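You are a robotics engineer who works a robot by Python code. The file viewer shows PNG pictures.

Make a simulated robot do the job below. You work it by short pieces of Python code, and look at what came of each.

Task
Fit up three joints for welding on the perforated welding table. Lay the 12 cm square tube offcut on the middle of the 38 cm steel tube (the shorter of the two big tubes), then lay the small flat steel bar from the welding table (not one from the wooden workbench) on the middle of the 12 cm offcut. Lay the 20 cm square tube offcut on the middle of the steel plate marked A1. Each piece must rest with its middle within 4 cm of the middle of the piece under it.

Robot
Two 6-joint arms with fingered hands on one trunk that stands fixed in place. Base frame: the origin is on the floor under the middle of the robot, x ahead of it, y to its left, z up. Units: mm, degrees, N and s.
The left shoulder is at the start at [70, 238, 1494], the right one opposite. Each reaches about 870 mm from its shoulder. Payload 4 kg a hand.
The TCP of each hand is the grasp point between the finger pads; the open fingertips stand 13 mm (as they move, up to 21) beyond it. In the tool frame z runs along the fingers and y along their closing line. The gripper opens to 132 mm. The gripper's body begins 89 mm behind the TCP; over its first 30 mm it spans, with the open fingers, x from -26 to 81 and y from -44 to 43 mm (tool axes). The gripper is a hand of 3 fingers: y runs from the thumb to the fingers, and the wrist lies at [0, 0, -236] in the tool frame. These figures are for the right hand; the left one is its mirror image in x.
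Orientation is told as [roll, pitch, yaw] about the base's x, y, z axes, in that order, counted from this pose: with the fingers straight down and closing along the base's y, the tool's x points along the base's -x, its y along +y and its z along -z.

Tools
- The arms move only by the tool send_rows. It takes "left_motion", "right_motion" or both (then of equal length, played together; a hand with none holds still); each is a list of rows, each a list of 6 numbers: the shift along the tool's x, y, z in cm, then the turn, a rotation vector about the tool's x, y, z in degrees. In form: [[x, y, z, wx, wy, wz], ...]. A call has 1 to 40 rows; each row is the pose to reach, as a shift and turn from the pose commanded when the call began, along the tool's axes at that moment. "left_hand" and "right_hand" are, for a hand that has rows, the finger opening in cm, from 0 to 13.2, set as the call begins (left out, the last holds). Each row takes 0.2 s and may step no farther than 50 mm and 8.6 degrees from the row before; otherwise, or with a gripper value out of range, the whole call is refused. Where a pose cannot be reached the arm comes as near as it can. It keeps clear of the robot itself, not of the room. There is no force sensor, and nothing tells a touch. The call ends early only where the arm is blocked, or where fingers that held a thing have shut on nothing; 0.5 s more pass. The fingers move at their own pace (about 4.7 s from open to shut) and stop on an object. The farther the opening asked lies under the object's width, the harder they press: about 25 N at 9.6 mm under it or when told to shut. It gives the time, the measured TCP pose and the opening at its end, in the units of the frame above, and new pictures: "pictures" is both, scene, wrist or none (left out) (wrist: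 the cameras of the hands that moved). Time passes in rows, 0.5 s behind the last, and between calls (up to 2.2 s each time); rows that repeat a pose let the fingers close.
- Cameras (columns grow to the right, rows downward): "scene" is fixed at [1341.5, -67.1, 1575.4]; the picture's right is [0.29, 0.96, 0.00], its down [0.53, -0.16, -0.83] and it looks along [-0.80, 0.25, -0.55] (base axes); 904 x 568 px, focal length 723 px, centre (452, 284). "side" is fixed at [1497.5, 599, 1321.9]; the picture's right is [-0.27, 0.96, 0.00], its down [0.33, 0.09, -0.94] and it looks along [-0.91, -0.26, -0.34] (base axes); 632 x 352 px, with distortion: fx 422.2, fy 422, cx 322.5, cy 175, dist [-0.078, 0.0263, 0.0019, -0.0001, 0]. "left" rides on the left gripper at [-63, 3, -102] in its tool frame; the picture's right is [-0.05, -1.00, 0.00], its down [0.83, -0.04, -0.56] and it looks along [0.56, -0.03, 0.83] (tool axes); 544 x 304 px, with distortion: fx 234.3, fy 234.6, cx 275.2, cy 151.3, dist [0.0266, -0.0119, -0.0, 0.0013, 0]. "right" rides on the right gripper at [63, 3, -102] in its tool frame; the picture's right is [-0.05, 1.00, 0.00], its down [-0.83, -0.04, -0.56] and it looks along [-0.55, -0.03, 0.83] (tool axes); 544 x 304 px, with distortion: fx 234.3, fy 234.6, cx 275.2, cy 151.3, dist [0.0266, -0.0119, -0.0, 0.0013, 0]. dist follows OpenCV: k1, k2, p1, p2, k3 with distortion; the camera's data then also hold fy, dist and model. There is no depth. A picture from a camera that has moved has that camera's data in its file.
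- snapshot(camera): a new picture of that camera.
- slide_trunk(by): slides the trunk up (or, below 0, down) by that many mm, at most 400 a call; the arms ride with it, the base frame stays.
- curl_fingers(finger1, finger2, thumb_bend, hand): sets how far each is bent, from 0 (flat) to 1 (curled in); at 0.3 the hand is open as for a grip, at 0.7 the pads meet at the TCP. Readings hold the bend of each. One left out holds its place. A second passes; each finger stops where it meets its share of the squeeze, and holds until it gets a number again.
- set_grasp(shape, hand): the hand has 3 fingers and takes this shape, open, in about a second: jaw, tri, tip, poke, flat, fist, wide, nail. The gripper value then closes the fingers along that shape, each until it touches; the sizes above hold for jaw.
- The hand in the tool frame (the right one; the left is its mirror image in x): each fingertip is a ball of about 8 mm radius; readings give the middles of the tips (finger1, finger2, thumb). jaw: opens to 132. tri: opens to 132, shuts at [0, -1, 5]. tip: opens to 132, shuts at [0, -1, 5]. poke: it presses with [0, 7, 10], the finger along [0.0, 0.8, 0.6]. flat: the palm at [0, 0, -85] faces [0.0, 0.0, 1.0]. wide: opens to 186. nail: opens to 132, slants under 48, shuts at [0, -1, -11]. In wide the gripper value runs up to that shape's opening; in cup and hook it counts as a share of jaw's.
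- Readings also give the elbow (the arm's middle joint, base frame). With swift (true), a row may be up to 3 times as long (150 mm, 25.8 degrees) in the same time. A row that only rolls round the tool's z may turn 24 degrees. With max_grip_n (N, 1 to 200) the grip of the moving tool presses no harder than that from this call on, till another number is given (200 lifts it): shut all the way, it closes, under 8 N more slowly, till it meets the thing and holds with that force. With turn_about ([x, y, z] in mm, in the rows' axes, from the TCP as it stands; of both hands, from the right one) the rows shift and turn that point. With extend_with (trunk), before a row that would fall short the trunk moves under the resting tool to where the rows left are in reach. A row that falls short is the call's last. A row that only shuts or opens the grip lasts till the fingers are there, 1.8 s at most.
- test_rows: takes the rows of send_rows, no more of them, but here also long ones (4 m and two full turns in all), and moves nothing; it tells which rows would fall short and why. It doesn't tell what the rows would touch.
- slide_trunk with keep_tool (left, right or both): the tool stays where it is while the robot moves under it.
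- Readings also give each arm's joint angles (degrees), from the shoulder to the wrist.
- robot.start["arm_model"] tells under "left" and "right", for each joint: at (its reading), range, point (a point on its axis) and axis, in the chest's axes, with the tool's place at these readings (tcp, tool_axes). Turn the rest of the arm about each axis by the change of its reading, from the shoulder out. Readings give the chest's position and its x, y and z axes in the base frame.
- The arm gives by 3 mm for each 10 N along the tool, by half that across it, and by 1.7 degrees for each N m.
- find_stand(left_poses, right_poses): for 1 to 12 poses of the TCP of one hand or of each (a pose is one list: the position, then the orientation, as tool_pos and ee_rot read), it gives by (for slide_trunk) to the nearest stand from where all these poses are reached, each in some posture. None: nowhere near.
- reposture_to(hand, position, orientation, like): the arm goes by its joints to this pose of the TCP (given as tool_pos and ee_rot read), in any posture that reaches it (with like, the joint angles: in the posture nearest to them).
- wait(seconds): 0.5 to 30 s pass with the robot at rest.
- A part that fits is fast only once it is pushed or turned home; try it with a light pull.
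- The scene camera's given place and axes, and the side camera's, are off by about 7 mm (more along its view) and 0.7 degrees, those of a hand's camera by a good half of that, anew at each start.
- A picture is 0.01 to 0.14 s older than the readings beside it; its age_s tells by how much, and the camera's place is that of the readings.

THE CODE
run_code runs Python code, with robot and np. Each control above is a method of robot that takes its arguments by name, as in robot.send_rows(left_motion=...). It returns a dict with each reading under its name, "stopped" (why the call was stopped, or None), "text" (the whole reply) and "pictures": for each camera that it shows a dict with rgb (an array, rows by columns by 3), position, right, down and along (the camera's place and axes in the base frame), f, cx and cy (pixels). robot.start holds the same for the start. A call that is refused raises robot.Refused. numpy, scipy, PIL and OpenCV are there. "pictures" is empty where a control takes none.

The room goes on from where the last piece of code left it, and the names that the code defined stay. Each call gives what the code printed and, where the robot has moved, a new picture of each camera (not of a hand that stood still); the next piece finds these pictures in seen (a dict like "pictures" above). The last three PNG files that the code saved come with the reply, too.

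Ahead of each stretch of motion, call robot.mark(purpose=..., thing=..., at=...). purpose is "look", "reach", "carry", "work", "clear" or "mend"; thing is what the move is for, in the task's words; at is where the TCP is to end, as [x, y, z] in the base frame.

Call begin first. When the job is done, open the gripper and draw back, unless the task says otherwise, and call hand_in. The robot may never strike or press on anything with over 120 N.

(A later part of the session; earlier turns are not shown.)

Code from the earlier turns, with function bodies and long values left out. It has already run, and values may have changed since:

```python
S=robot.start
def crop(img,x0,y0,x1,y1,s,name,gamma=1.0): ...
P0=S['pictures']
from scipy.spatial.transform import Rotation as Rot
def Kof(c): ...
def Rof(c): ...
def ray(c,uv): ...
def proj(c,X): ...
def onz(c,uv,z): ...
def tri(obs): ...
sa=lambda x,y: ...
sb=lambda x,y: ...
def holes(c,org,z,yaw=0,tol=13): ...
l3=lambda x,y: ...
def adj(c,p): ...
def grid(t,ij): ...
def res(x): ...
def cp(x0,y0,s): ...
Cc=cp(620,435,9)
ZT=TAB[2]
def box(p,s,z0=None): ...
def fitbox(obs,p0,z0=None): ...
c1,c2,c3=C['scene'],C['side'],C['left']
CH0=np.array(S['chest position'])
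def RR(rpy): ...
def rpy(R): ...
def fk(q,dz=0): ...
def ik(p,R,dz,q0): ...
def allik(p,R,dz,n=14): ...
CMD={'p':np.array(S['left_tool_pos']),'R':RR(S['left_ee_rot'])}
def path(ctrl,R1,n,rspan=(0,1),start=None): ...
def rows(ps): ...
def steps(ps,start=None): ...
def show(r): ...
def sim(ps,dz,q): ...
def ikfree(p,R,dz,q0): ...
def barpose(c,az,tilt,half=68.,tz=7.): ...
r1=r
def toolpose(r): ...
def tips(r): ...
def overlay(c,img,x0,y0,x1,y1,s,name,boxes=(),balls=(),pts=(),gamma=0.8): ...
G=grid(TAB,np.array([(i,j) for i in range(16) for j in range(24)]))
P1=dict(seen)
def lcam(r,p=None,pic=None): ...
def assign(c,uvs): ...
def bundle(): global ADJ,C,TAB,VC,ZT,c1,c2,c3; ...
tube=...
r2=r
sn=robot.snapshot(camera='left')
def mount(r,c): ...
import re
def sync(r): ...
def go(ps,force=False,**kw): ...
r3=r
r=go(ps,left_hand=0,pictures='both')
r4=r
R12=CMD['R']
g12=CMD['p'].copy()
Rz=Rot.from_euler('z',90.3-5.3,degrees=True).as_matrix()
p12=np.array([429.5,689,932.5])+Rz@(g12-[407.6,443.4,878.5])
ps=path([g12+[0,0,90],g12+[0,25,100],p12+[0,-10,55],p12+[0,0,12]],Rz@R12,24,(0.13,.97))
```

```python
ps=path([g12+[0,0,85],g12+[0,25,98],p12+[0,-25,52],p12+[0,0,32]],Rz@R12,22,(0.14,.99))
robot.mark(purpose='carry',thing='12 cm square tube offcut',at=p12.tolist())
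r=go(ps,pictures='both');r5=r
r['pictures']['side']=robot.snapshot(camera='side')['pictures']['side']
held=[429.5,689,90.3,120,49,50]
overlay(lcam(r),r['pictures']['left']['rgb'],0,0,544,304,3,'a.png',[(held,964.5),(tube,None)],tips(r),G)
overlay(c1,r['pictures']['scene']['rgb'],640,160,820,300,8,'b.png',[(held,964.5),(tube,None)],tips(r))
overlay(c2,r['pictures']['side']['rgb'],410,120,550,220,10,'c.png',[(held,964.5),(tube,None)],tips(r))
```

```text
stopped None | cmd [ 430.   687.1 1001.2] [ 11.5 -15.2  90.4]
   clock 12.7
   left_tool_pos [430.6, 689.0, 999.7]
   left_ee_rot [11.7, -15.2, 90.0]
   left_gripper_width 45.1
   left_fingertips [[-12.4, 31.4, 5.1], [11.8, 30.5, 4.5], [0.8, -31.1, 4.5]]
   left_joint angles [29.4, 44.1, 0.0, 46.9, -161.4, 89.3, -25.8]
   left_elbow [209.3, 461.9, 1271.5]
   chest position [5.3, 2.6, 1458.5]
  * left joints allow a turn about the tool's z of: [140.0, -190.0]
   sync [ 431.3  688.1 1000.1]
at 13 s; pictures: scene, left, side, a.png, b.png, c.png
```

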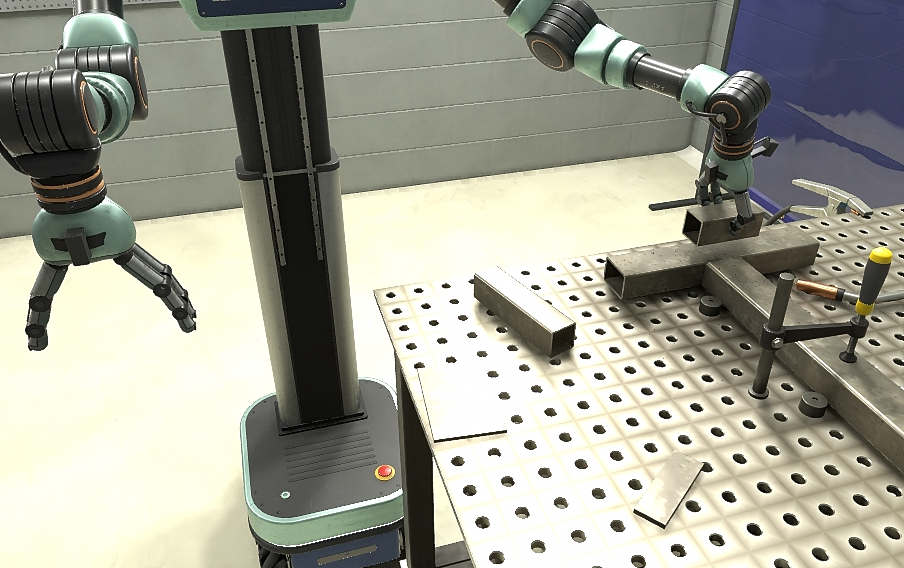

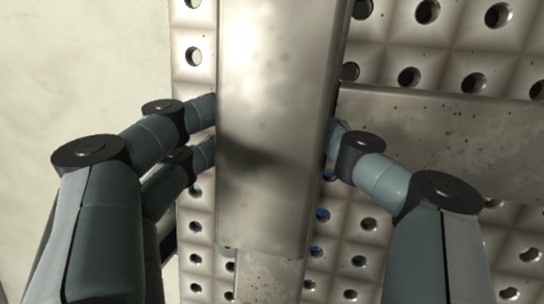

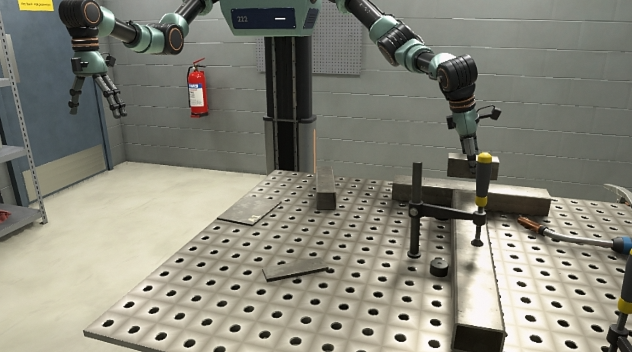

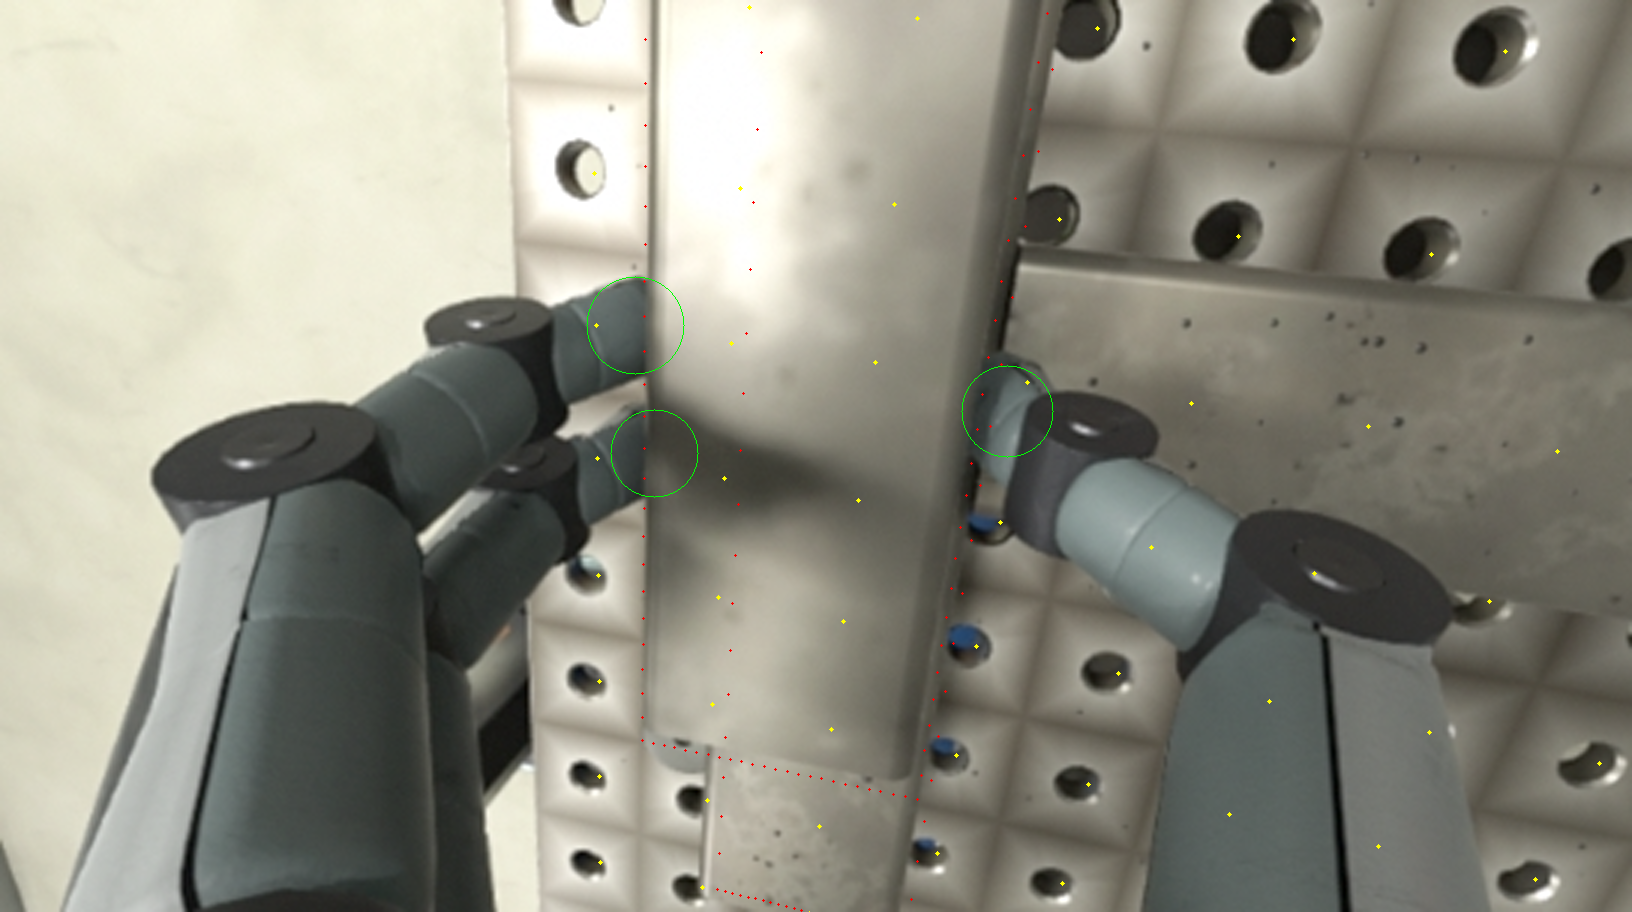

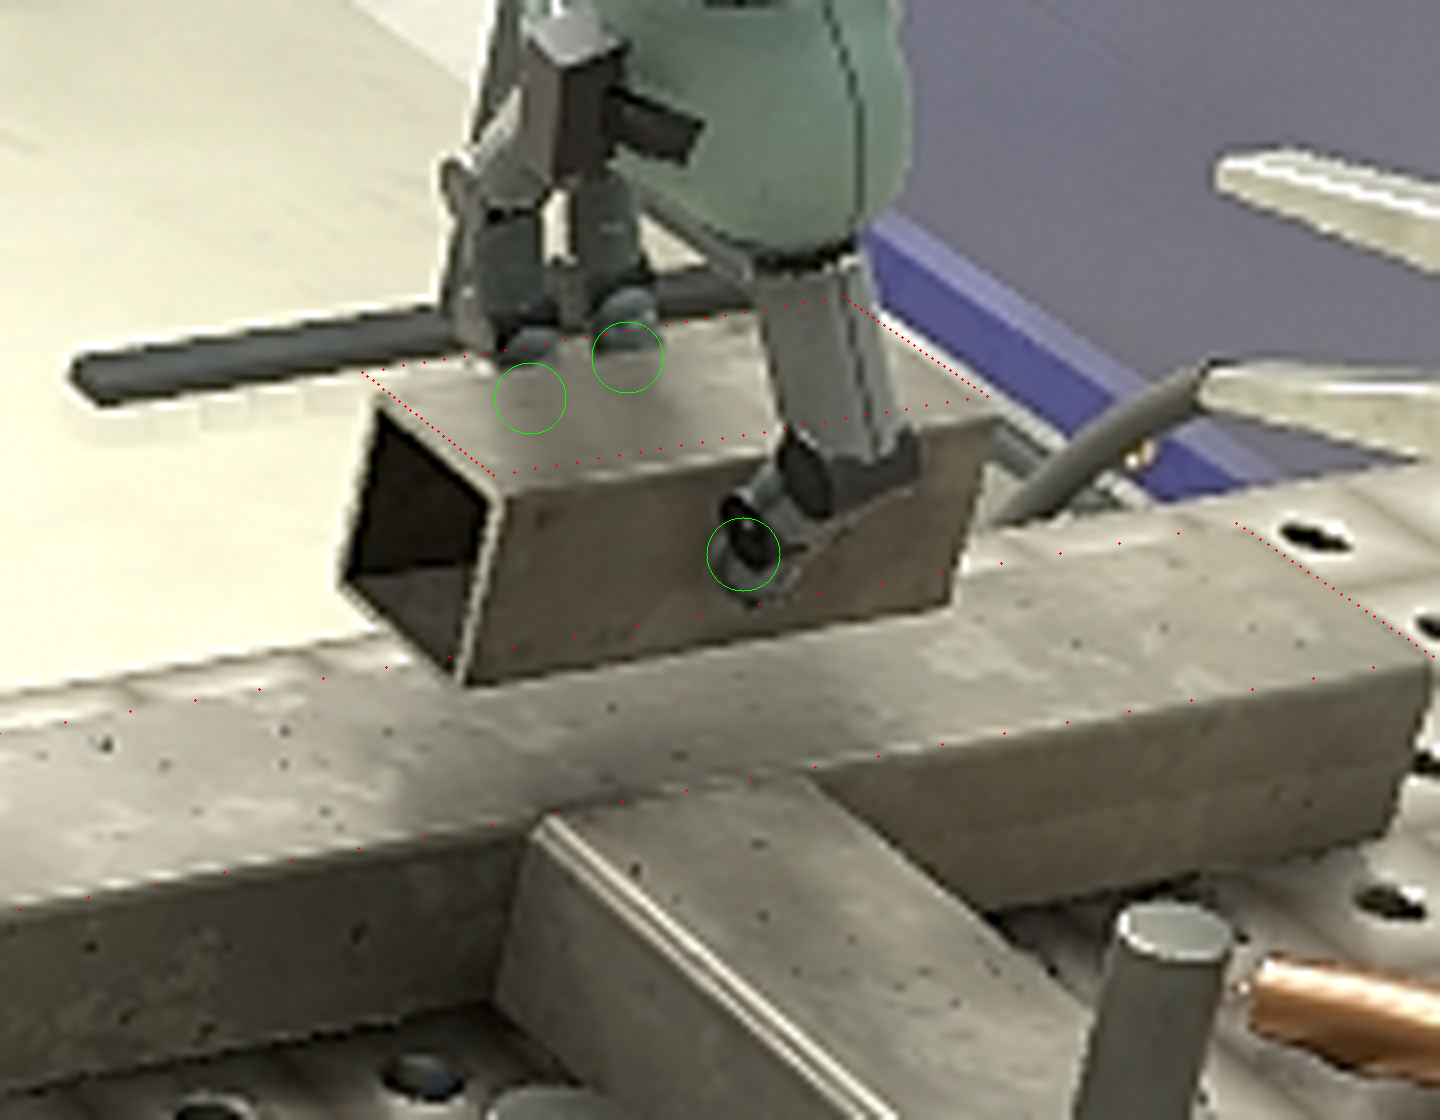

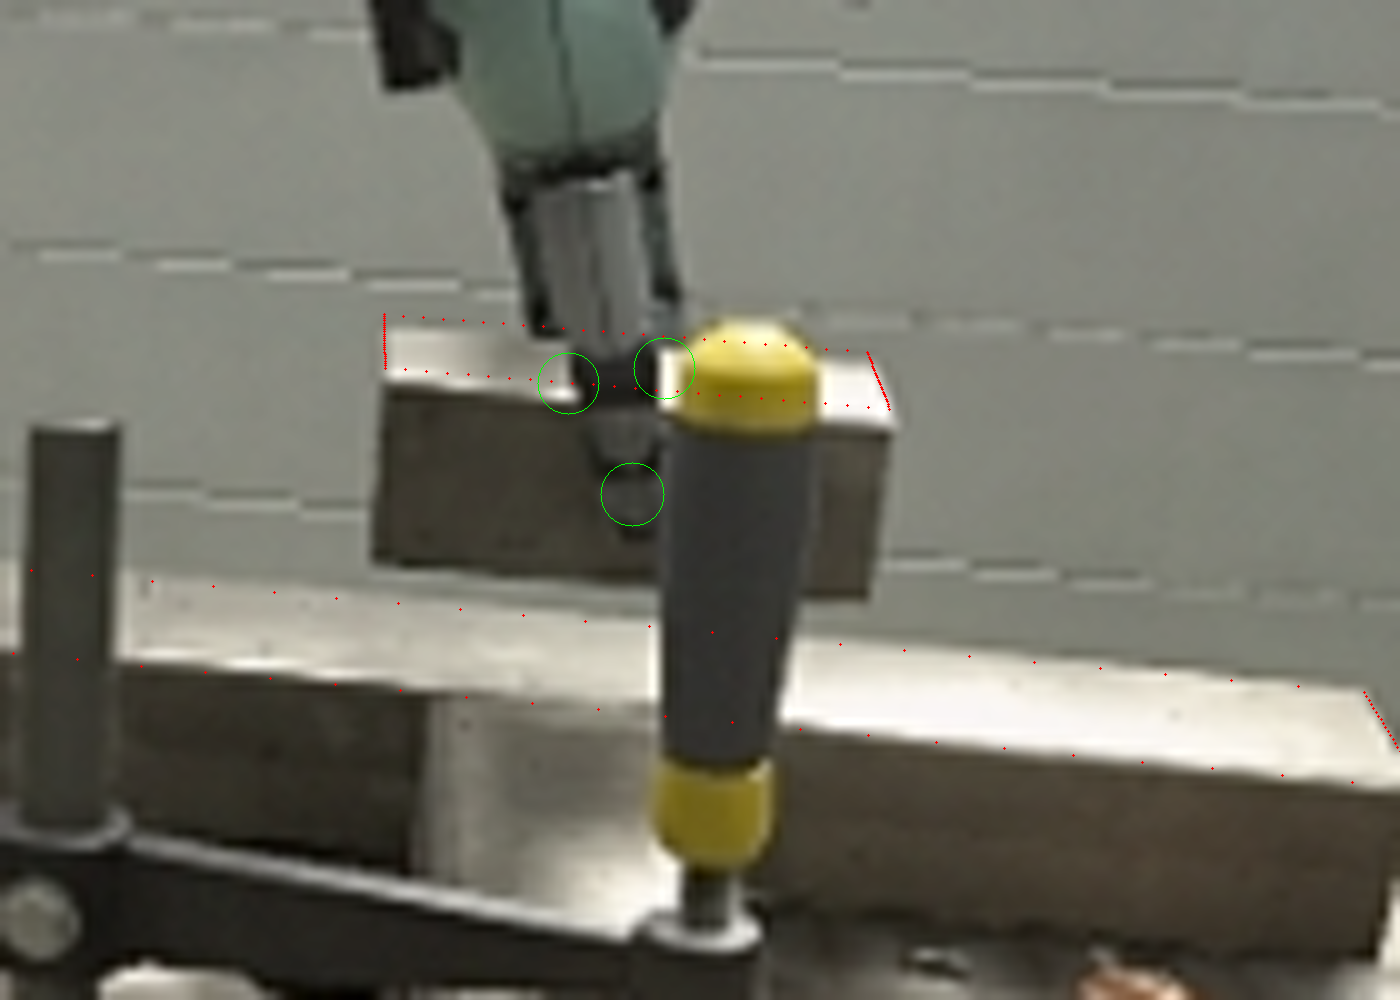

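```python
F=cp(640,160,8);Gs=cp(410,120,10)
for a,b in [((500,490),(384,385)),((466,688),(370,563)),((998,413),(895,426)),((950,604),(866,601)),((375,392),(385,326))]:
    print(*tri([(c1,F(*a)),(c2,Gs(*b))]))
print(tri([(c1,F(1432,660)),(c2,sb(1474,178))]))
r=robot.slide_trunk(by=-31)
CMD['p']=CMD['p']+[0,0,-31];show(r);print(sync(r)[0])
r['pictures']={k:robot.snapshot(camera=k)['pictures'][k] for k in('left','scene','side')};r6=r
crop(r['pictures']['scene']['rgb'],640,180,820,310,8,'a.png',.7)
crop(r['pictures']['side']['rgb'],410,130,550,220,10,'b.png',.7)
```

```text
[ 456.7  629.6 1011.4] [0.7374344225018432, 0.737434422501704]
[458.  630.6 964.8] [0.6580547595745901, 0.6580547595745527]
[ 456.4  750.7 1011.2] [0.2189678368943687, 0.21896783689428026]
[458.4 749.5 966.3] [0.09066440931420408, 0.09066440931395466]
[ 410.5  629.3 1012.5] [0.3049039385603662, 0.30490393856016346]
(array([462.7, 881.5, 932. ]), [0.6564993393751881, 0.6564993393752836])
stopped None | cmd [430.  687.1 970.2] [ 11.5 -15.2  90.4]
   clock 13.7
   left_tool_pos [433.7, 689.3, 971.4]
   left_ee_rot [11.4, -15.3, 90.3]
   left_gripper_width 44.9
   left_fingertips [[-12.4, 31.4, 5.1], [11.8, 30.5, 4.5], [0.8, -31.1, 4.5]]
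   left_joint angles [29.5, 44.2, 0.0, 47.0, -161.3, 89.3, -25.9]
   left_elbow [208.4, 460.4, 1245.4]
   chest position [3.8, 2.5, 1427.2]
[431.3 688.1 968.8]
at 14 s; pictures: scene, right, left, side, a.png, b.png
```

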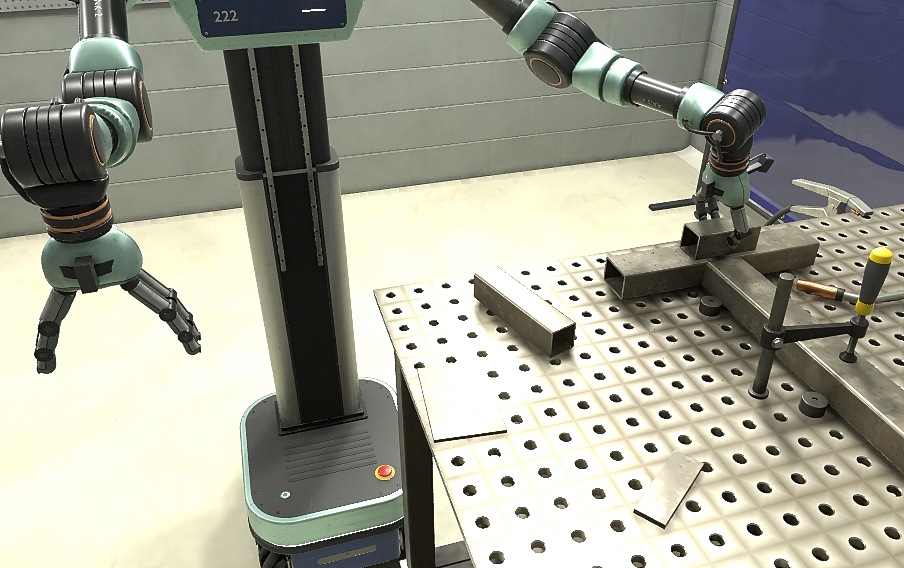

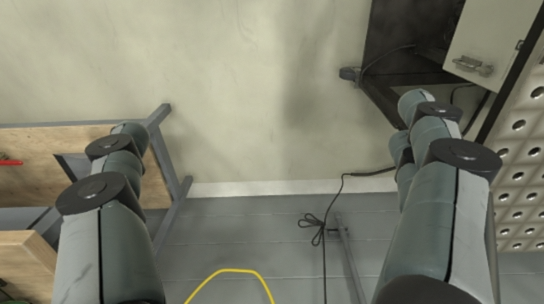

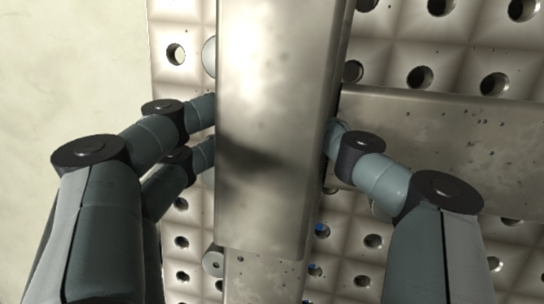

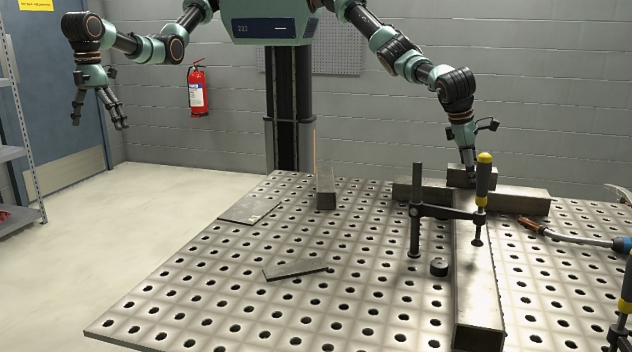

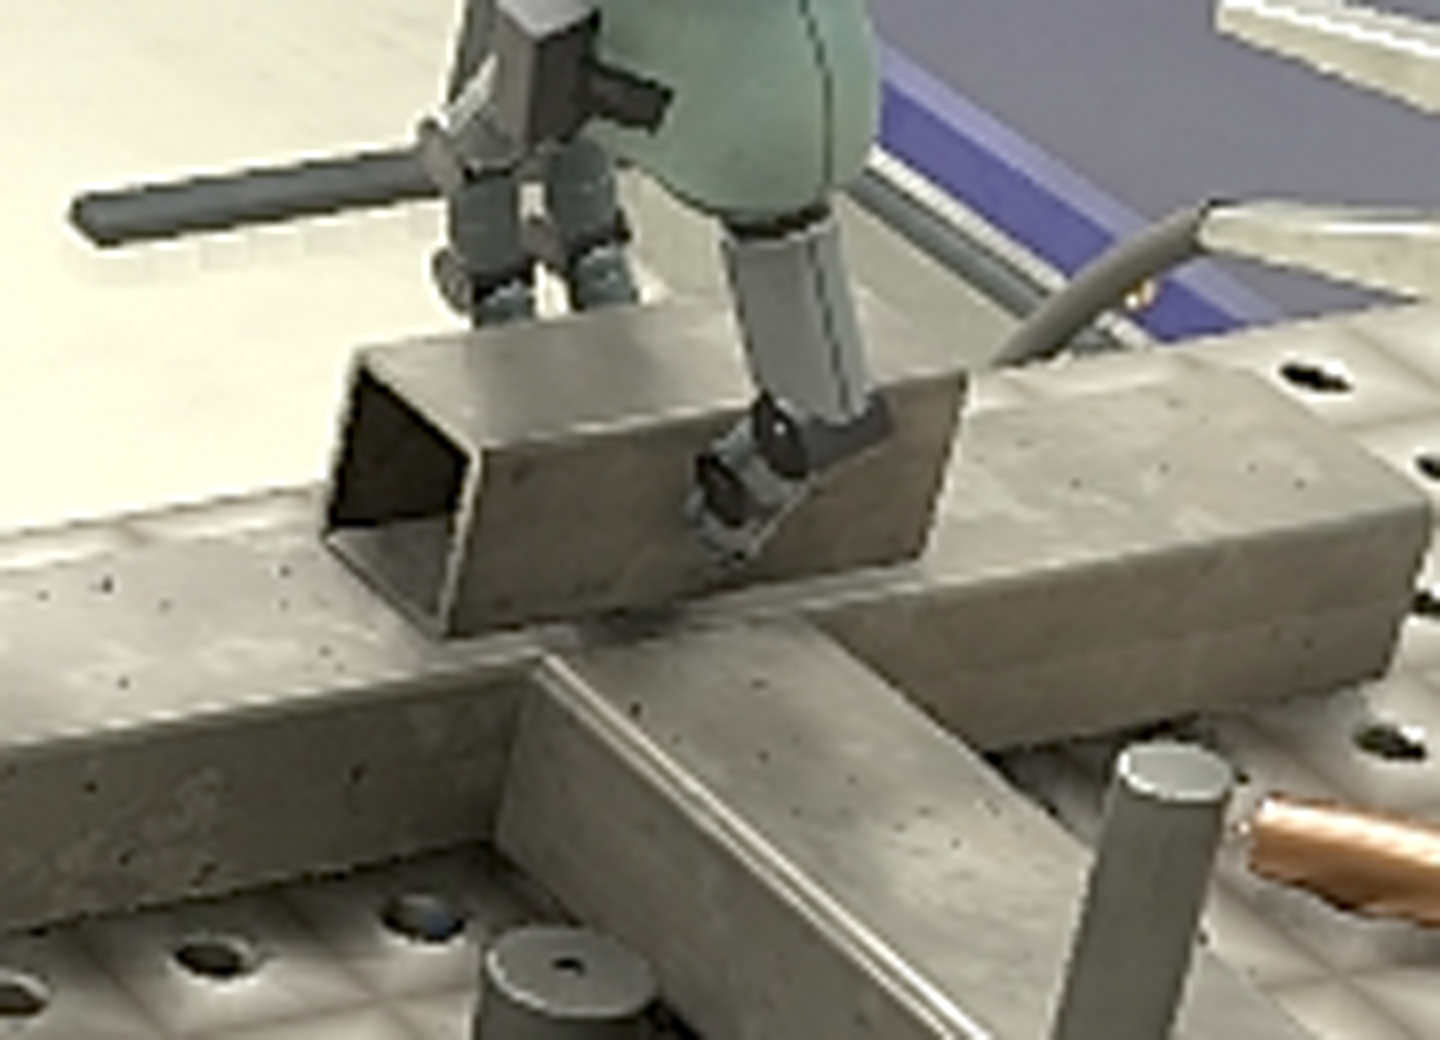

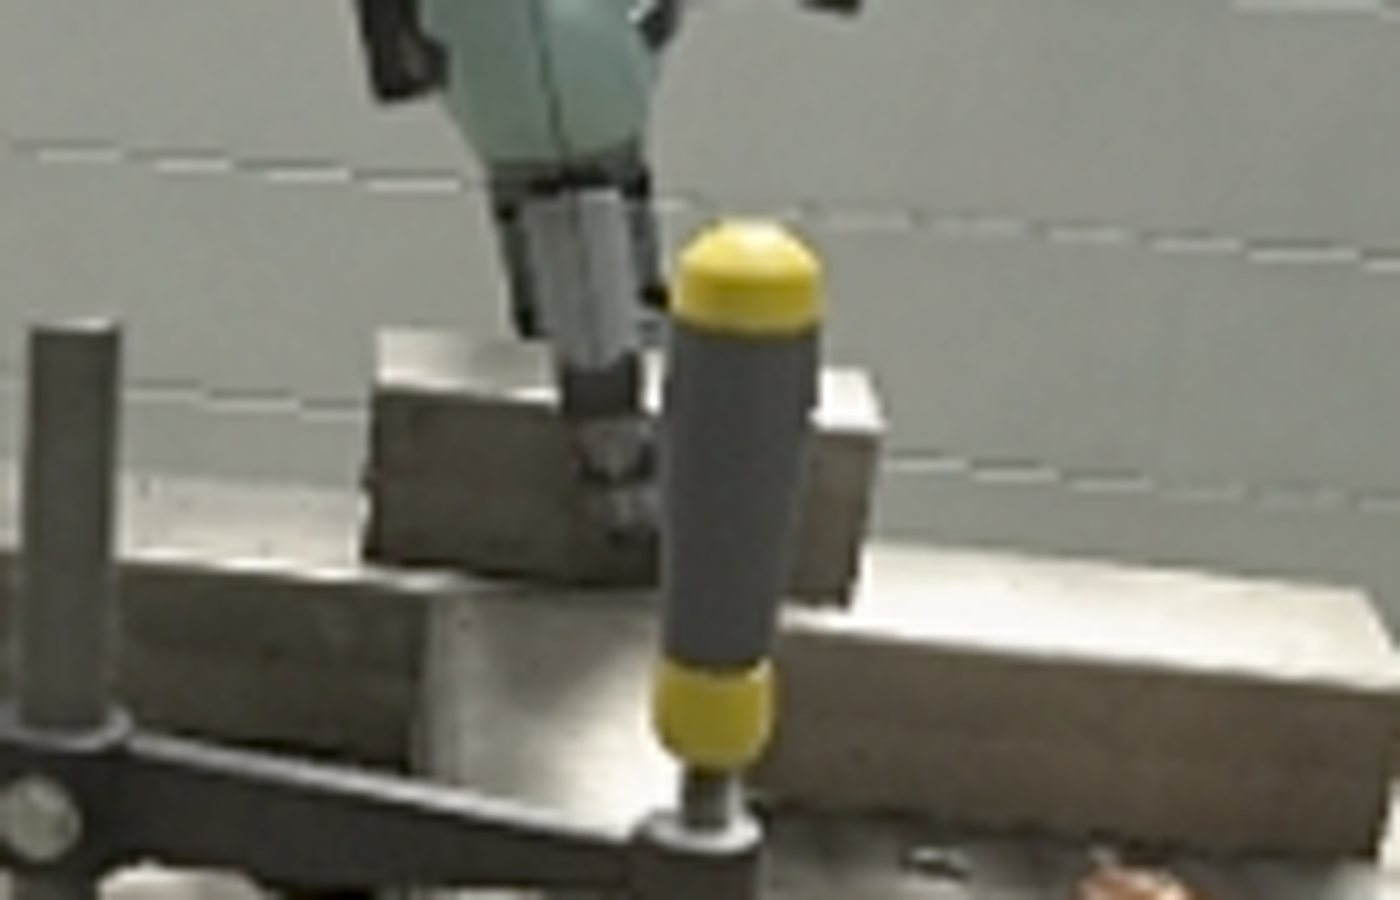

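```python
bar=fitbox([(c1,(-1,1,1),Cc(128,662)),(c1,(-1,-1,1),Cc(407,815)),(c1,(1,-1,1),Cc(759,256)),(c1,(1,1,1),Cc(495,130)),(c1,(-1,1,0),Cc(119,698)),(c1,(-1,-1,0),Cc(402,850)),(c2,(-1,1,1),sb(608,388)),(c2,(-1,-1,1),sb(622,418))],[845,360,125,120,40,6])
dz=-66
pb,Rb=barpose([*bar[:2],ZT+8+45],bar[2]-90,47.5,half=68,tz=4.7)
qb,e=ik(pb,Rb,-366,[70,2,0,25,-30,-55,-52]);print(qb,e)
print(ik(pb-[0,0,47],Rb,-366,qb))
def clear(q,dz):
    p,R,pts=fk(q,dz)
    X=[p+R@np.array(v) for v in[(0,84,10),(0,-84,10),(0,0,10),(-81,0,-89),(40,0,-100),(0,70,-45),(0,-70,-45)]]+[pts[5]-[0,0,55]]
    d=[]
    for o in[(723,565,1080),(745,681,1115),(430,690,985)]:
        d.append(min(np.hypot(np.linalg.norm(x[:2]-o[:2]),max(0,x[2]-o[2])) for x in X))
    return np.array(d)
qn=np.array(r6['left_joint angles'])
for pa,oa in[([431,688,1080],[11.5,-15,90]),([470,670,1130],[5,-25,85]),([520,660,1160],[-10,-30,85])]:
    qa,e=ik(np.array(pa,float),RR(oa),dz,qn);print(pa,qa,e)
    for f in np.linspace(0,1,9):
        q=qa+(qb-qa)*f;a=fk(q,dz)[0];d=(fk(qb,dz)[0]-fk(qa,dz)[0]);d/=np.linalg.norm(d);print('   ',a,'%.0f'%np.linalg.norm(np.cross(a-fk(qa,dz)[0],d)),clear(q,dz))
print(robot.find_stand(left_poses=[[*(pb-[0,0,47]),*rpy(Rb)],[*pb,*rpy(Rb)]])['text'])
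```

```text
[843.1 361.  125.7 120.4  39.4   6.5] res 0.863611612016598
[ 74.8   2.2   0.   25.5 -27.3 -61.1 -46.3] 2.916464908154169e-13
(array([ 74.1,   2.1,   0. ,  18.3, -29.7, -54.2, -41.9]), np.float64(4.727016061746536e-13))
[431, 688, 1080] [  30.3   51.3    0.    60.7 -155.6  104.5  -25.4] 8.587113099185655e-13
    [ 431.  688. 1080.] 0 [245.2 234.1  85.5]
    [ 575.3  614.  1065.3] 68 [ 77.1 113.7 107.3]
    [ 704.5  538.8 1118.9] 74 [ 43.8 119.9 268.4]
    [ 796.   494.1 1212.5] 75 [117.6 138.6 323.8]
    [ 846.6  488.7 1300.5] 130 [176.1 185.3 368.5]
    [ 868.   503.6 1345.1] 175 [198.5 218.1 423.7]
    [ 874.2  504.  1335.2] 171 [206.9 250.7 486.2]
    [ 868.9  459.3 1288.7] 110 [235.7 242.9 522.7]
    [ 843.2  361.8 1239.1] 0 [211.9 278.6 509.6]
[470, 670, 1130] [  26.9   51.8    0.    76.6 -158.8  104.5  -22.5] 5.419316155397535e-12
    [ 470.  670. 1130.] 0 [202.7 192.2 142.5]
    [ 601.   592.9 1116.3] 52 [ 72.1 124.3 155.8]
    [ 715.6  513.9 1169.1] 44 [ 72.1 157.4 308.4]
    [ 795.8  469.1 1261.5] 69 [161.9 189.  356.4]
    [ 840.4  469.2 1346.2] 145 [218.8 227.  391. ]
    [ 861.8  493.1 1383.4] 193 [230.9 246.3 437.6]
    [ 871.4  501.4 1361.8] 184 [226.1 264.2 493.8]
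    [ 869.3  460.2 1301.3] 116 [245.8 251.2 528.2]
    [ 843.2  361.8 1239.1] 0 [211.9 278.6 509.6]
[520, 660, 1160] [  23.2   54.9    0.    84.7 -154.    93.1  -18. ] 2.7030353144371646e-13
    [ 520.  660. 1160.] 0 [168.9 152.5 154.6]
    [ 633.3  583.4 1160.4] 31 [112.6 147.8 205.2]
    [ 727.9  515.6 1218.6] 37 [ 80.9 170.6 340.4]
    [ 791.9  484.6 1304.2] 102 [186.4 208.8 360.5]
    [ 827.9  493.2 1373.6] 173 [233.4 232.1 389.9]
    [ 848.1  516.7 1394.8] 207 [232.6 241.2 433.7]
    [ 861.4  517.5 1362.9] 187 [221.3 256.5 489.5]
    [ 864.5  466.9 1299.6] 115 [240.2 243.5 522.8]
    [ 843.2  361.8 1239.1] 0 [211.9 278.6 509.6]
by: None
at 14 s; pictures: scene, side
```

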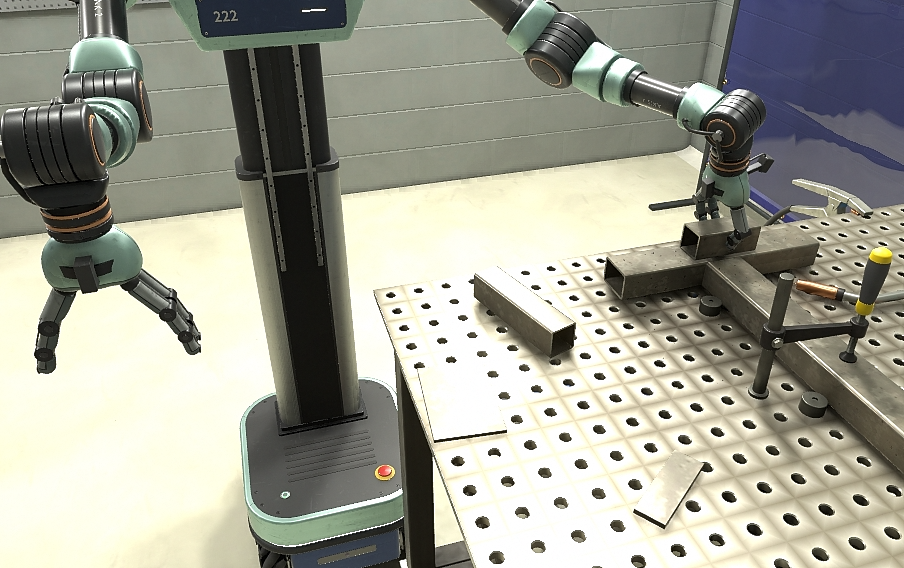

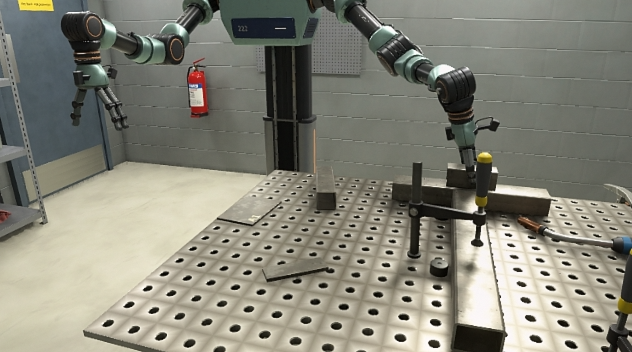

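```python
for t in(46,48,49,50,52,55,60):
    p,R=barpose([*bar[:2],ZT+8],bar[2]-90,t,68,4.7)
    a=robot.find_stand(left_poses=[[float(x) for x in(*p,*rpy(R))]])['text']
    b=robot.find_stand(left_poses=[[float(x) for x in(*(p+[0,0,340]),*rpy(R))]])['text']
    c=robot.find_stand(left_poses=[[float(x) for x in(*p,*rpy(R@np.diag([-1,-1,1])))]])['text']
    print(t,a,'| high',b,'| unflipped',c,'cam low',(p+R@[-81,-12,-89])[2]-ZT)
for rr in [S,r1,r2,r3,r4,r5,r6]:
    print(np.array(rr['left_tool_pos'])-fk(rr['left_joint angles'],rr['chest position'][2]-CH0[2])[0])
# extent of the hand camera
p_,R_=toolpose(r6)
overlay(c2,r6['pictures']['side']['rgb'],430,90,520,190,11,'a.png',pts=[p_+R_@np.array(v) for v in[(-81,0,-89),(-81,0,-119),(-63,3,-102),(-28,0,-85),(28,0,-85),(-50,0,-89)]])
```

```text
46 by: None | high by: None | unflipped by: None cam low 18.589094563466006
48 by: None | high by: None | unflipped by: None cam low 14.393568085821244
49 by: None | high by: None | unflipped by: None cam low 12.292563836333102
50 by: None | high by: None | unflipped by: None cam low 10.190252030317424
52 by: None | high by: None | unflipped by: None cam low 5.984267490097409
55 by: None | high by: None | unflipped by: None cam low -0.3185038734405907
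60 by: -400.0 | high by: -100.0 | unflipped by: -400.0 cam low -10.763950939871847
[ 3.2  2.4 -0.7]
[ 3.4  2.3 -1.6]
[ 2.3  0.2 -1.4]
[ 3.5  1.5 -1.5]
[ 3.2  2.1 -1.3]
[ 3.1  2.8 -4.6]
[ 5.   2.5 -3.2]
at 14 s; pictures: scene, side, a.png
```

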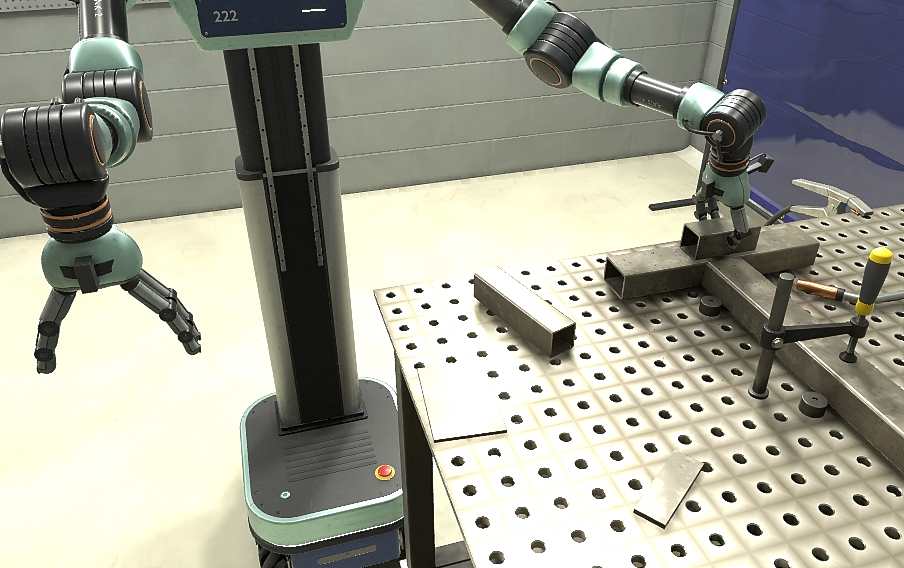

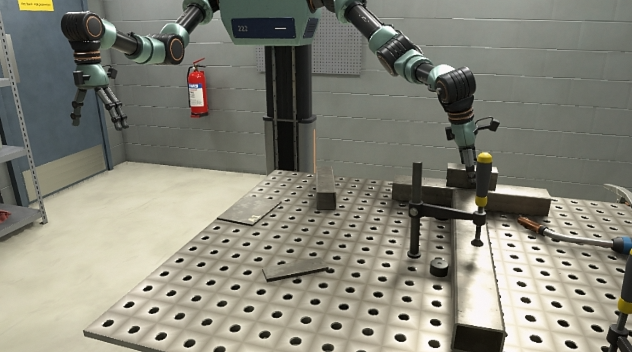

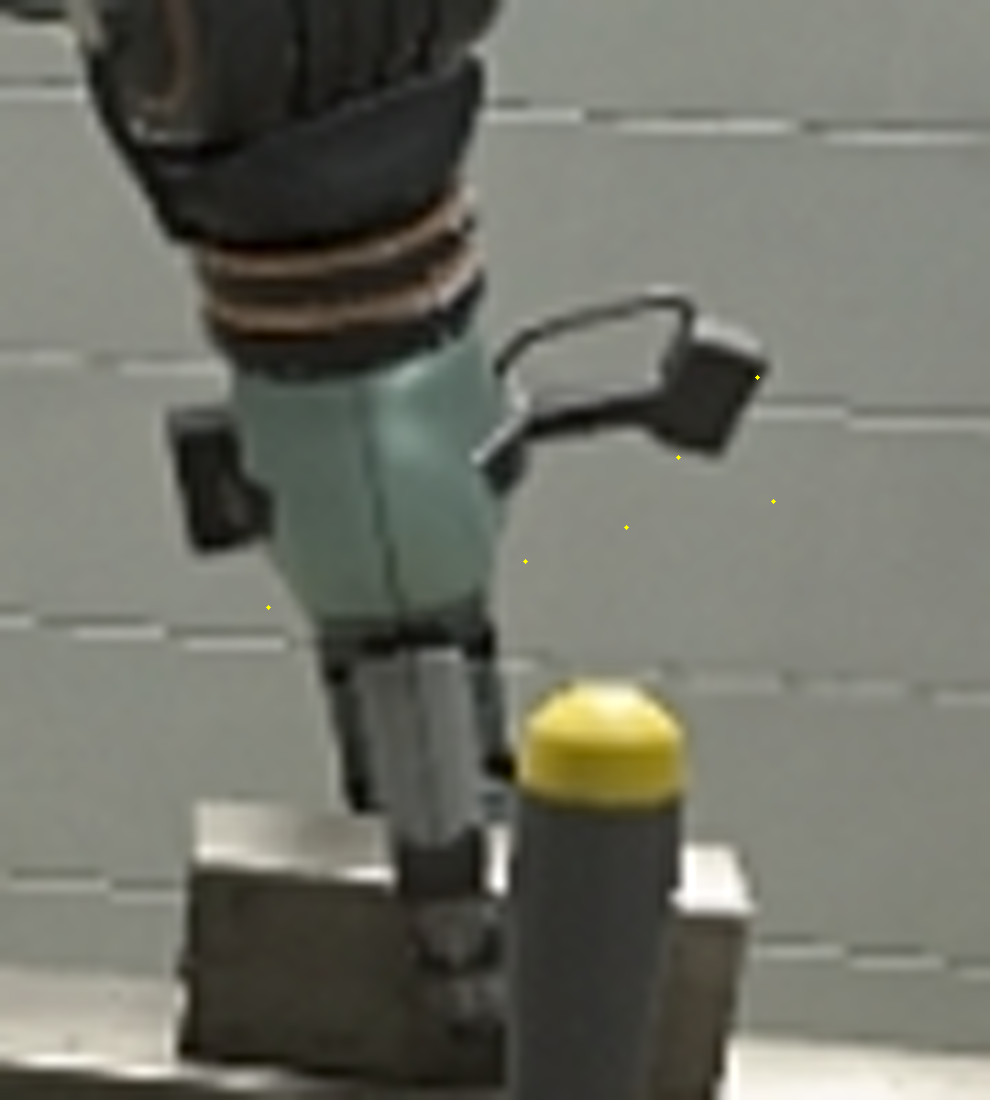

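```python
for t in(46,48,50,53):
    for up in(300,340):
        p,R=barpose([*bar[:2],ZT+8+up],bar[2]-90,t,68,4.7)
        print(t,up,robot.test_rows(left_motion=np.array(rows([(p,R)])).tolist())['text'].split('\n')[0])
```

```text
46 300 left hand would fall short: row 1 (row 1: joint 4 at its end (1 is at the shoulder); short by 204.0 mm and 50.0 degrees; another posture of the arm reaches the last pose; with extend_with the robot looks for a place from which the rows are in reach)
46 340 left hand would fall short: row 1 (row 1: joint 4 at its end (1 is at the shoulder); short by 209.0 mm and 50.0 degrees; another posture of the arm reaches the last pose; with extend_with the robot looks for a place from which the rows are in reach)
48 300 left hand would fall short: row 1 (row 1: joint 4 at its end (1 is at the shoulder); short by 200.0 mm and 50.0 degrees; another posture of the arm reaches the last pose; with extend_with the robot looks for a place from which the rows are in reach)
48 340 left hand would fall short: row 1 (row 1: joint 4 at its end (1 is at the shoulder); short by 206.0 mm and 50.0 degrees; another posture of the arm reaches the last pose; with extend_with the robot looks for a place from which the rows are in reach)
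50 300 left hand would fall short: row 1 (row 1: joint 4 at its end (1 is at the shoulder); short by 193.0 mm and 48.0 degrees; another posture of the arm reaches the last pose; with extend_with the robot looks for a place from which the rows are in reach)
50 340 left hand would fall short: row 1 (row 1: joint 4 at its end (1 is at the shoulder); short by 198.0 mm and 48.0 degrees; another posture of the arm reaches the last pose; with extend_with the robot looks for a place from which the rows are in reach)
53 300 left hand would fall short: row 1 (row 1: joint 4 at its end (1 is at the shoulder); short by 192.0 mm and 48.0 degrees; another posture of the arm reaches the last pose; with extend_with the robot looks for a place from which the rows are in reach)
53 340 left hand would fall short: row 1 (row 1: joint 4 at its end (1 is at the shoulder); short by 197.0 mm and 48.0 degrees; another posture of the arm reaches the last pose; with extend_with the robot looks for a place from which the rows are in reach)
at 14 s; pictures: scene, side
```

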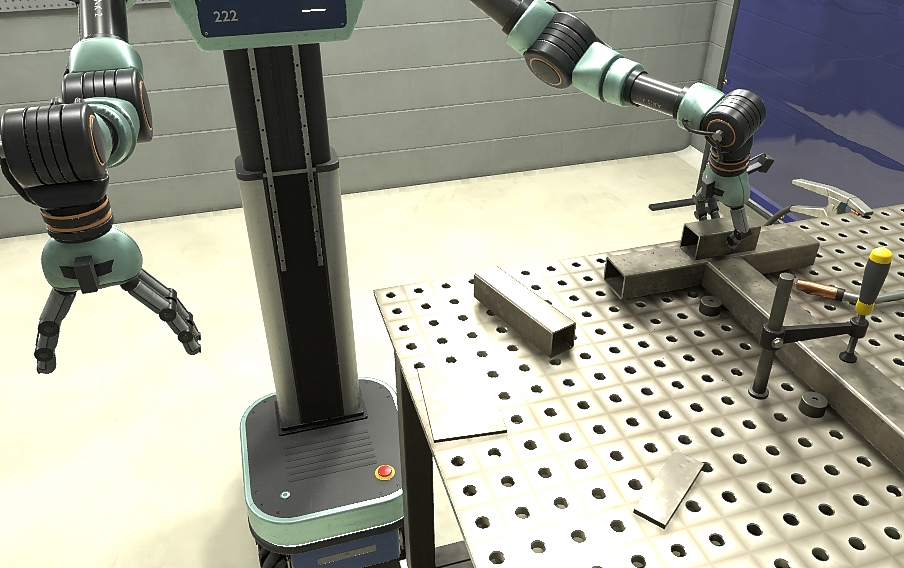

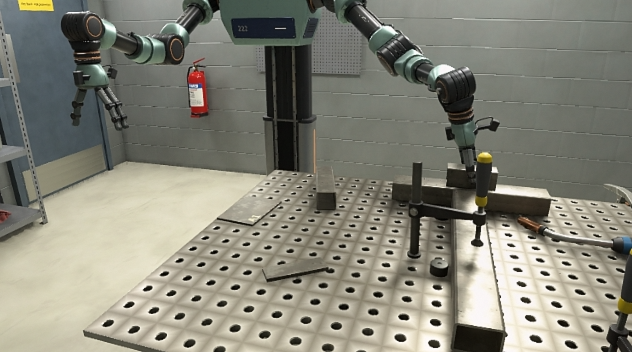

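```python
TILT=47
pb,Rb=barpose([*bar[:2],ZT+8+35],bar[2]-90,TILT,half=68,tz=4.7)
qb,e=ik(pb-[3,2,-2],Rb,-366,[70,2,0,25,-30,-55,-52]);print(qb,e)
for pa,oa in[([480,620,1130],[0,-35,85]),([500,600,1150],[0,-45,85]),([500,620,1150],[-15,-35,90]),([480,640,1140],[0,-40,95]),([520,600,1170],[-10,-40,100]),([520,600,1150],[-20,-30,100])]:
    qa,e=ik(np.array(pa,float),RR(oa),dz,qn)
    dv=[];cl=[];zs=[]
    for f in np.linspace(0,1,17):
        q=qa+(qb-qa)*f;a=fk(q,dz)[0];d=(fk(qb,dz)[0]-fk(qa,dz)[0]);d/=np.linalg.norm(d);dv.append(np.linalg.norm(np.cross(a-fk(qa,dz)[0],d)));cl.append(clear(q,dz));zs.append(a[2])
    print(pa,oa,qa,'%.1f dev %.0f'%(e,max(dv)),np.min(cl,0),'z %.0f %.0f'%(min(zs),max(zs)))
```

```text
[ 73.2   2.1   0.   27.5 -26.9 -61.9 -46.6] 1.0580911025948224e-12
[480, 620, 1130] [0, -35, 85] [  16.5   50.4    0.    94.2 -164.   104.2  -12.3] 7.1 dev 196 [ 85.8 166.6 135.9] z 1113 1388
[500, 600, 1150] [0, -45, 85] [  11.4   54.7    0.   103.2 -164.   103.5   -7.7] 48.6 dev 205 [111.5 182.1 153.1] z 1134 1396
[500, 620, 1150] [-15, -35, 90] [  10.8   57.9    0.    99.6 -156.    92.7   -2.3] 0.0 dev 205 [108.7 162.8 148.9] z 1138 1385
[480, 640, 1140] [0, -40, 95] [  16.2   53.4    0.    93.2 -164.   105.7   -5. ] 33.6 dev 199 [ 86.7 147.8 131.5] z 1117 1385
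[520, 600, 1170] [-10, -40, 100] [  19.2   51.4    0.    98.8 -164.   105.8   -1.6] 46.5 dev 214 [123.1 167.2 176.9] z 1158 1417
[520, 600, 1150] [-20, -30, 100] [  17.5   50.4    0.    97.1 -160.9   96.8    1.9] 0.0 dev 206 [111.9 159.7 157.1] z 1141 1402
at 14 s; pictures: none, as the robot has not moved
```

```python
for pa,oa in[([480,580,1090],[0,-20,75]),([500,550,1090],[-5,-20,70]),([520,550,1100],[-10,-20,65]),([520,560,1100],[0,-25,55]),([540,560,1110],[-10,-25,45]),([500,600,1110],[0,-20,60])]:
    qa,e=ik(np.array(pa,float),RR(oa),dz,qn)
    dv=[];cl=[];zs=[]
    for f in np.linspace(0,1,17):
        q=qa+(qb-qa)*f;a=fk(q,dz)[0];d=(fk(qb,dz)[0]-fk(qa,dz)[0]);d/=np.linalg.norm(d);dv.append(np.linalg.norm(np.cross(a-fk(qa,dz)[0],d)));cl.append(clear(q,dz));zs.append(a[2])
    print(pa,oa,qa,'%.1f dev %.0f'%(e,max(dv)),np.min(cl,0),'z %.0f %.0f'%(min(zs),max(zs)))
```

```text
[480, 580, 1090] [0, -20, 75] [  15.1   51.2    0.    91.9 -148.1  100.8  -18.1] 0.0 dev 190 [110.1 190.  131.4] z 1085 1373
[500, 550, 1090] [-5, -20, 70] [  13.3   50.6    0.    96.1 -146.1   96.3  -19.6] 0.0 dev 191 [126.5 205.2 138.5] z 1090 1377
[520, 550, 1100] [-10, -20, 65] [  12.6   53.8    0.    95.5 -139.9   89.   -24.1] 0.0 dev 202 [128.1 203.1 136.1] z 1100 1373
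[520, 560, 1100] [0, -25, 55] [  16.    48.     0.    94.7 -152.2   95.1  -35.9] 0.0 dev 192 [115.6 208.6 133.9] z 1100 1383
[540, 560, 1110] [-10, -25, 45] [  10.4   58.7    0.    93.5 -132.1   78.   -44.1] 0.0 dev 212 [ 88.6 183.8 135.9] z 1110 1360
[500, 600, 1110] [0, -20, 60] [  17.2   54.8    0.    88.5 -142.6   95.4  -34.5] 0.0 dev 202 [ 96.4 186.4 124.1] z 1109 1375
at 14 s; pictures: none, as the robot has not moved
```

```python
pa=np.array([465,590,1070.]);Ra=RR([4,-20,80])
qa,e=ik(pa,Ra,dz,qn);dv=[];cl=[]
for f in np.linspace(0,1,17):
    q=qa+(qb-qa)*f;a=fk(q,dz)[0];d=(fk(qb,dz)[0]-fk(qa,dz)[0]);d/=np.linalg.norm(d);dv.append(np.linalg.norm(np.cross(a-fk(qa,dz)[0],d)));cl.append(clear(q,dz))
print(max(dv),np.min(cl,0));assert max(dv)<192 and np.min(cl)>70
ps=[(CMD['p'],CMD['R'])]*3+path([CMD['p']+[0,0,85],pa],Ra,9,(.3,1))
robot.mark(purpose='clear',thing='12 cm square tube offcut',at=pa.tolist())
r=go(ps,left_hand=13.2,pictures='both');r7=r
```

```text
177.5905464808134 [ 93.1 179.  126.2]
stopped None | cmd [ 465.  590. 1070.] [  4. -20.  80.]
   clock 18.0
   left_tool_pos [467.3, 590.7, 1068.0]
   left_ee_rot [4.5, -19.9, 79.8]
   left_gripper_width 131.9
   left_fingertips [[-12.2, 73.3, 4.9], [11.5, 73.3, 5.1], [0.2, -76.1, 4.1]]
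   left_joint angles [16.1, 48.4, 0.0, 88.1, -153.0, 104.2, -16.1]
   left_elbow [153.8, 474.4, 1229.7]
   chest position [4.0, 2.3, 1427.0]
  * left joints allow a turn about the tool's z of: [150.0, -180.0]
   sync [ 465.6  591.  1068.6]
at 18 s; pictures: scene, left, side
```

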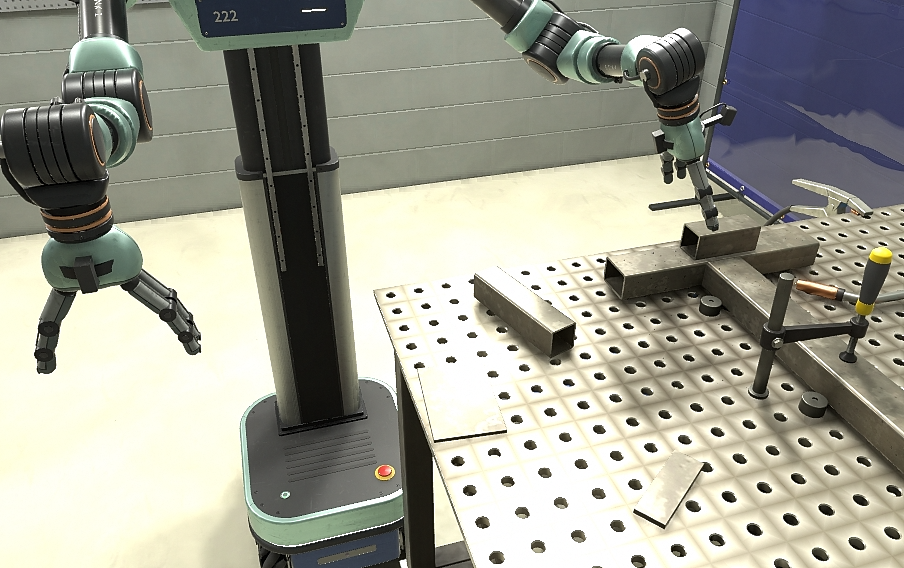

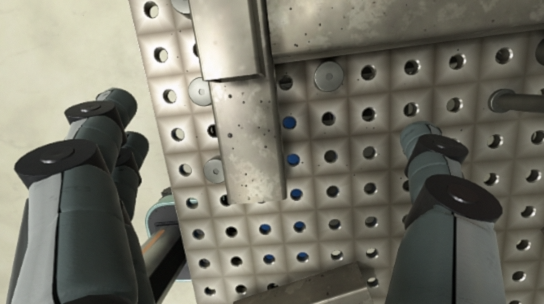

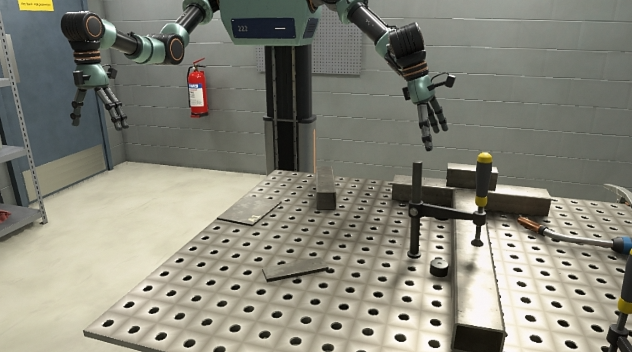

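```python
P7=dict(seen)
robot.mark(purpose='reach',thing='small flat steel bar',at=(pb-[0,0,35]).tolist())
r=robot.reposture_to(hand='left',position=(pb+[0,0,300]).tolist(),orientation=rpy(Rb).tolist(),like=qb.tolist())
CMD['p'],CMD['R']=pb+[0,0,300],Rb;show(r);print(sync(r)[0])
assert np.linalg.norm(toolpose(r)[0]-CMD['p'])<8 and r['left_elbow'][2]>1340
r=robot.slide_trunk(by=-300)
CMD['p']=pb.copy();show(r);print(sync(r)[0],tips(r),r['right_tool_pos'])
r['pictures']={k:robot.snapshot(camera=k)['pictures'][k] for k in('left','scene','side')};r8=r
overlay(lcam(r),r['pictures']['left']['rgb'],0,0,544,304,3,'a.png',[(bar,None)],tips(r),G)
overlay(c1,r['pictures']['scene']['rgb'],570,350,750,540,6,'b.png',[(bar,None)],tips(r))
overlay(c2,r['pictures']['side']['rgb'],220,180,360,300,9,'c.png',[(bar,None)],tips(r))
```

```text
stopped None | cmd [ 843.3  361.8 1229.1] [   5.4   46.8 -136.9]
   clock 23.2
   left_tool_pos [845.5, 361.4, 1229.2]
   left_ee_rot [5.2, 46.9, -137.2]
   left_gripper_width 131.9
   left_fingertips [[-12.2, 73.3, 4.9], [11.5, 73.3, 5.1], [0.2, -76.1, 4.1]]
   left_joint angles [72.4, 2.1, 0.0, 29.4, -26.7, -62.6, -47.2]
   left_elbow [384.4, 248.4, 1356.3]
   chest position [5.8, 0.2, 1426.3]
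[ 843.9  361.3 1229.5]
stopped None | cmd [843.3 361.8 929.1] [   5.4   46.8 -136.9]
   clock 27.5
   left_tool_pos [844.9, 361.2, 930.5]
   left_ee_rot [5.4, 46.9, -137.2]
   left_gripper_width 131.9
   left_fingertips [[-12.2, 73.3, 4.9], [11.5, 73.3, 5.1], [0.2, -76.1, 4.1]]
   left_joint angles [72.9, 2.1, 0.0, 28.5, -26.9, -62.2, -47.0]
   left_elbow [388.8, 248.0, 1062.8]
   chest position [4.9, 1.7, 1126.3]
[843.9 361.3 929.5] [[887.6 300.7 923. ]
 [899.6 311.7 940.1]
 [799.8 422.2 923. ]] [655.7, -237.3, 791.8]
at 28 s; pictures: scene, right, left, side, a.png, b.png, c.png
```

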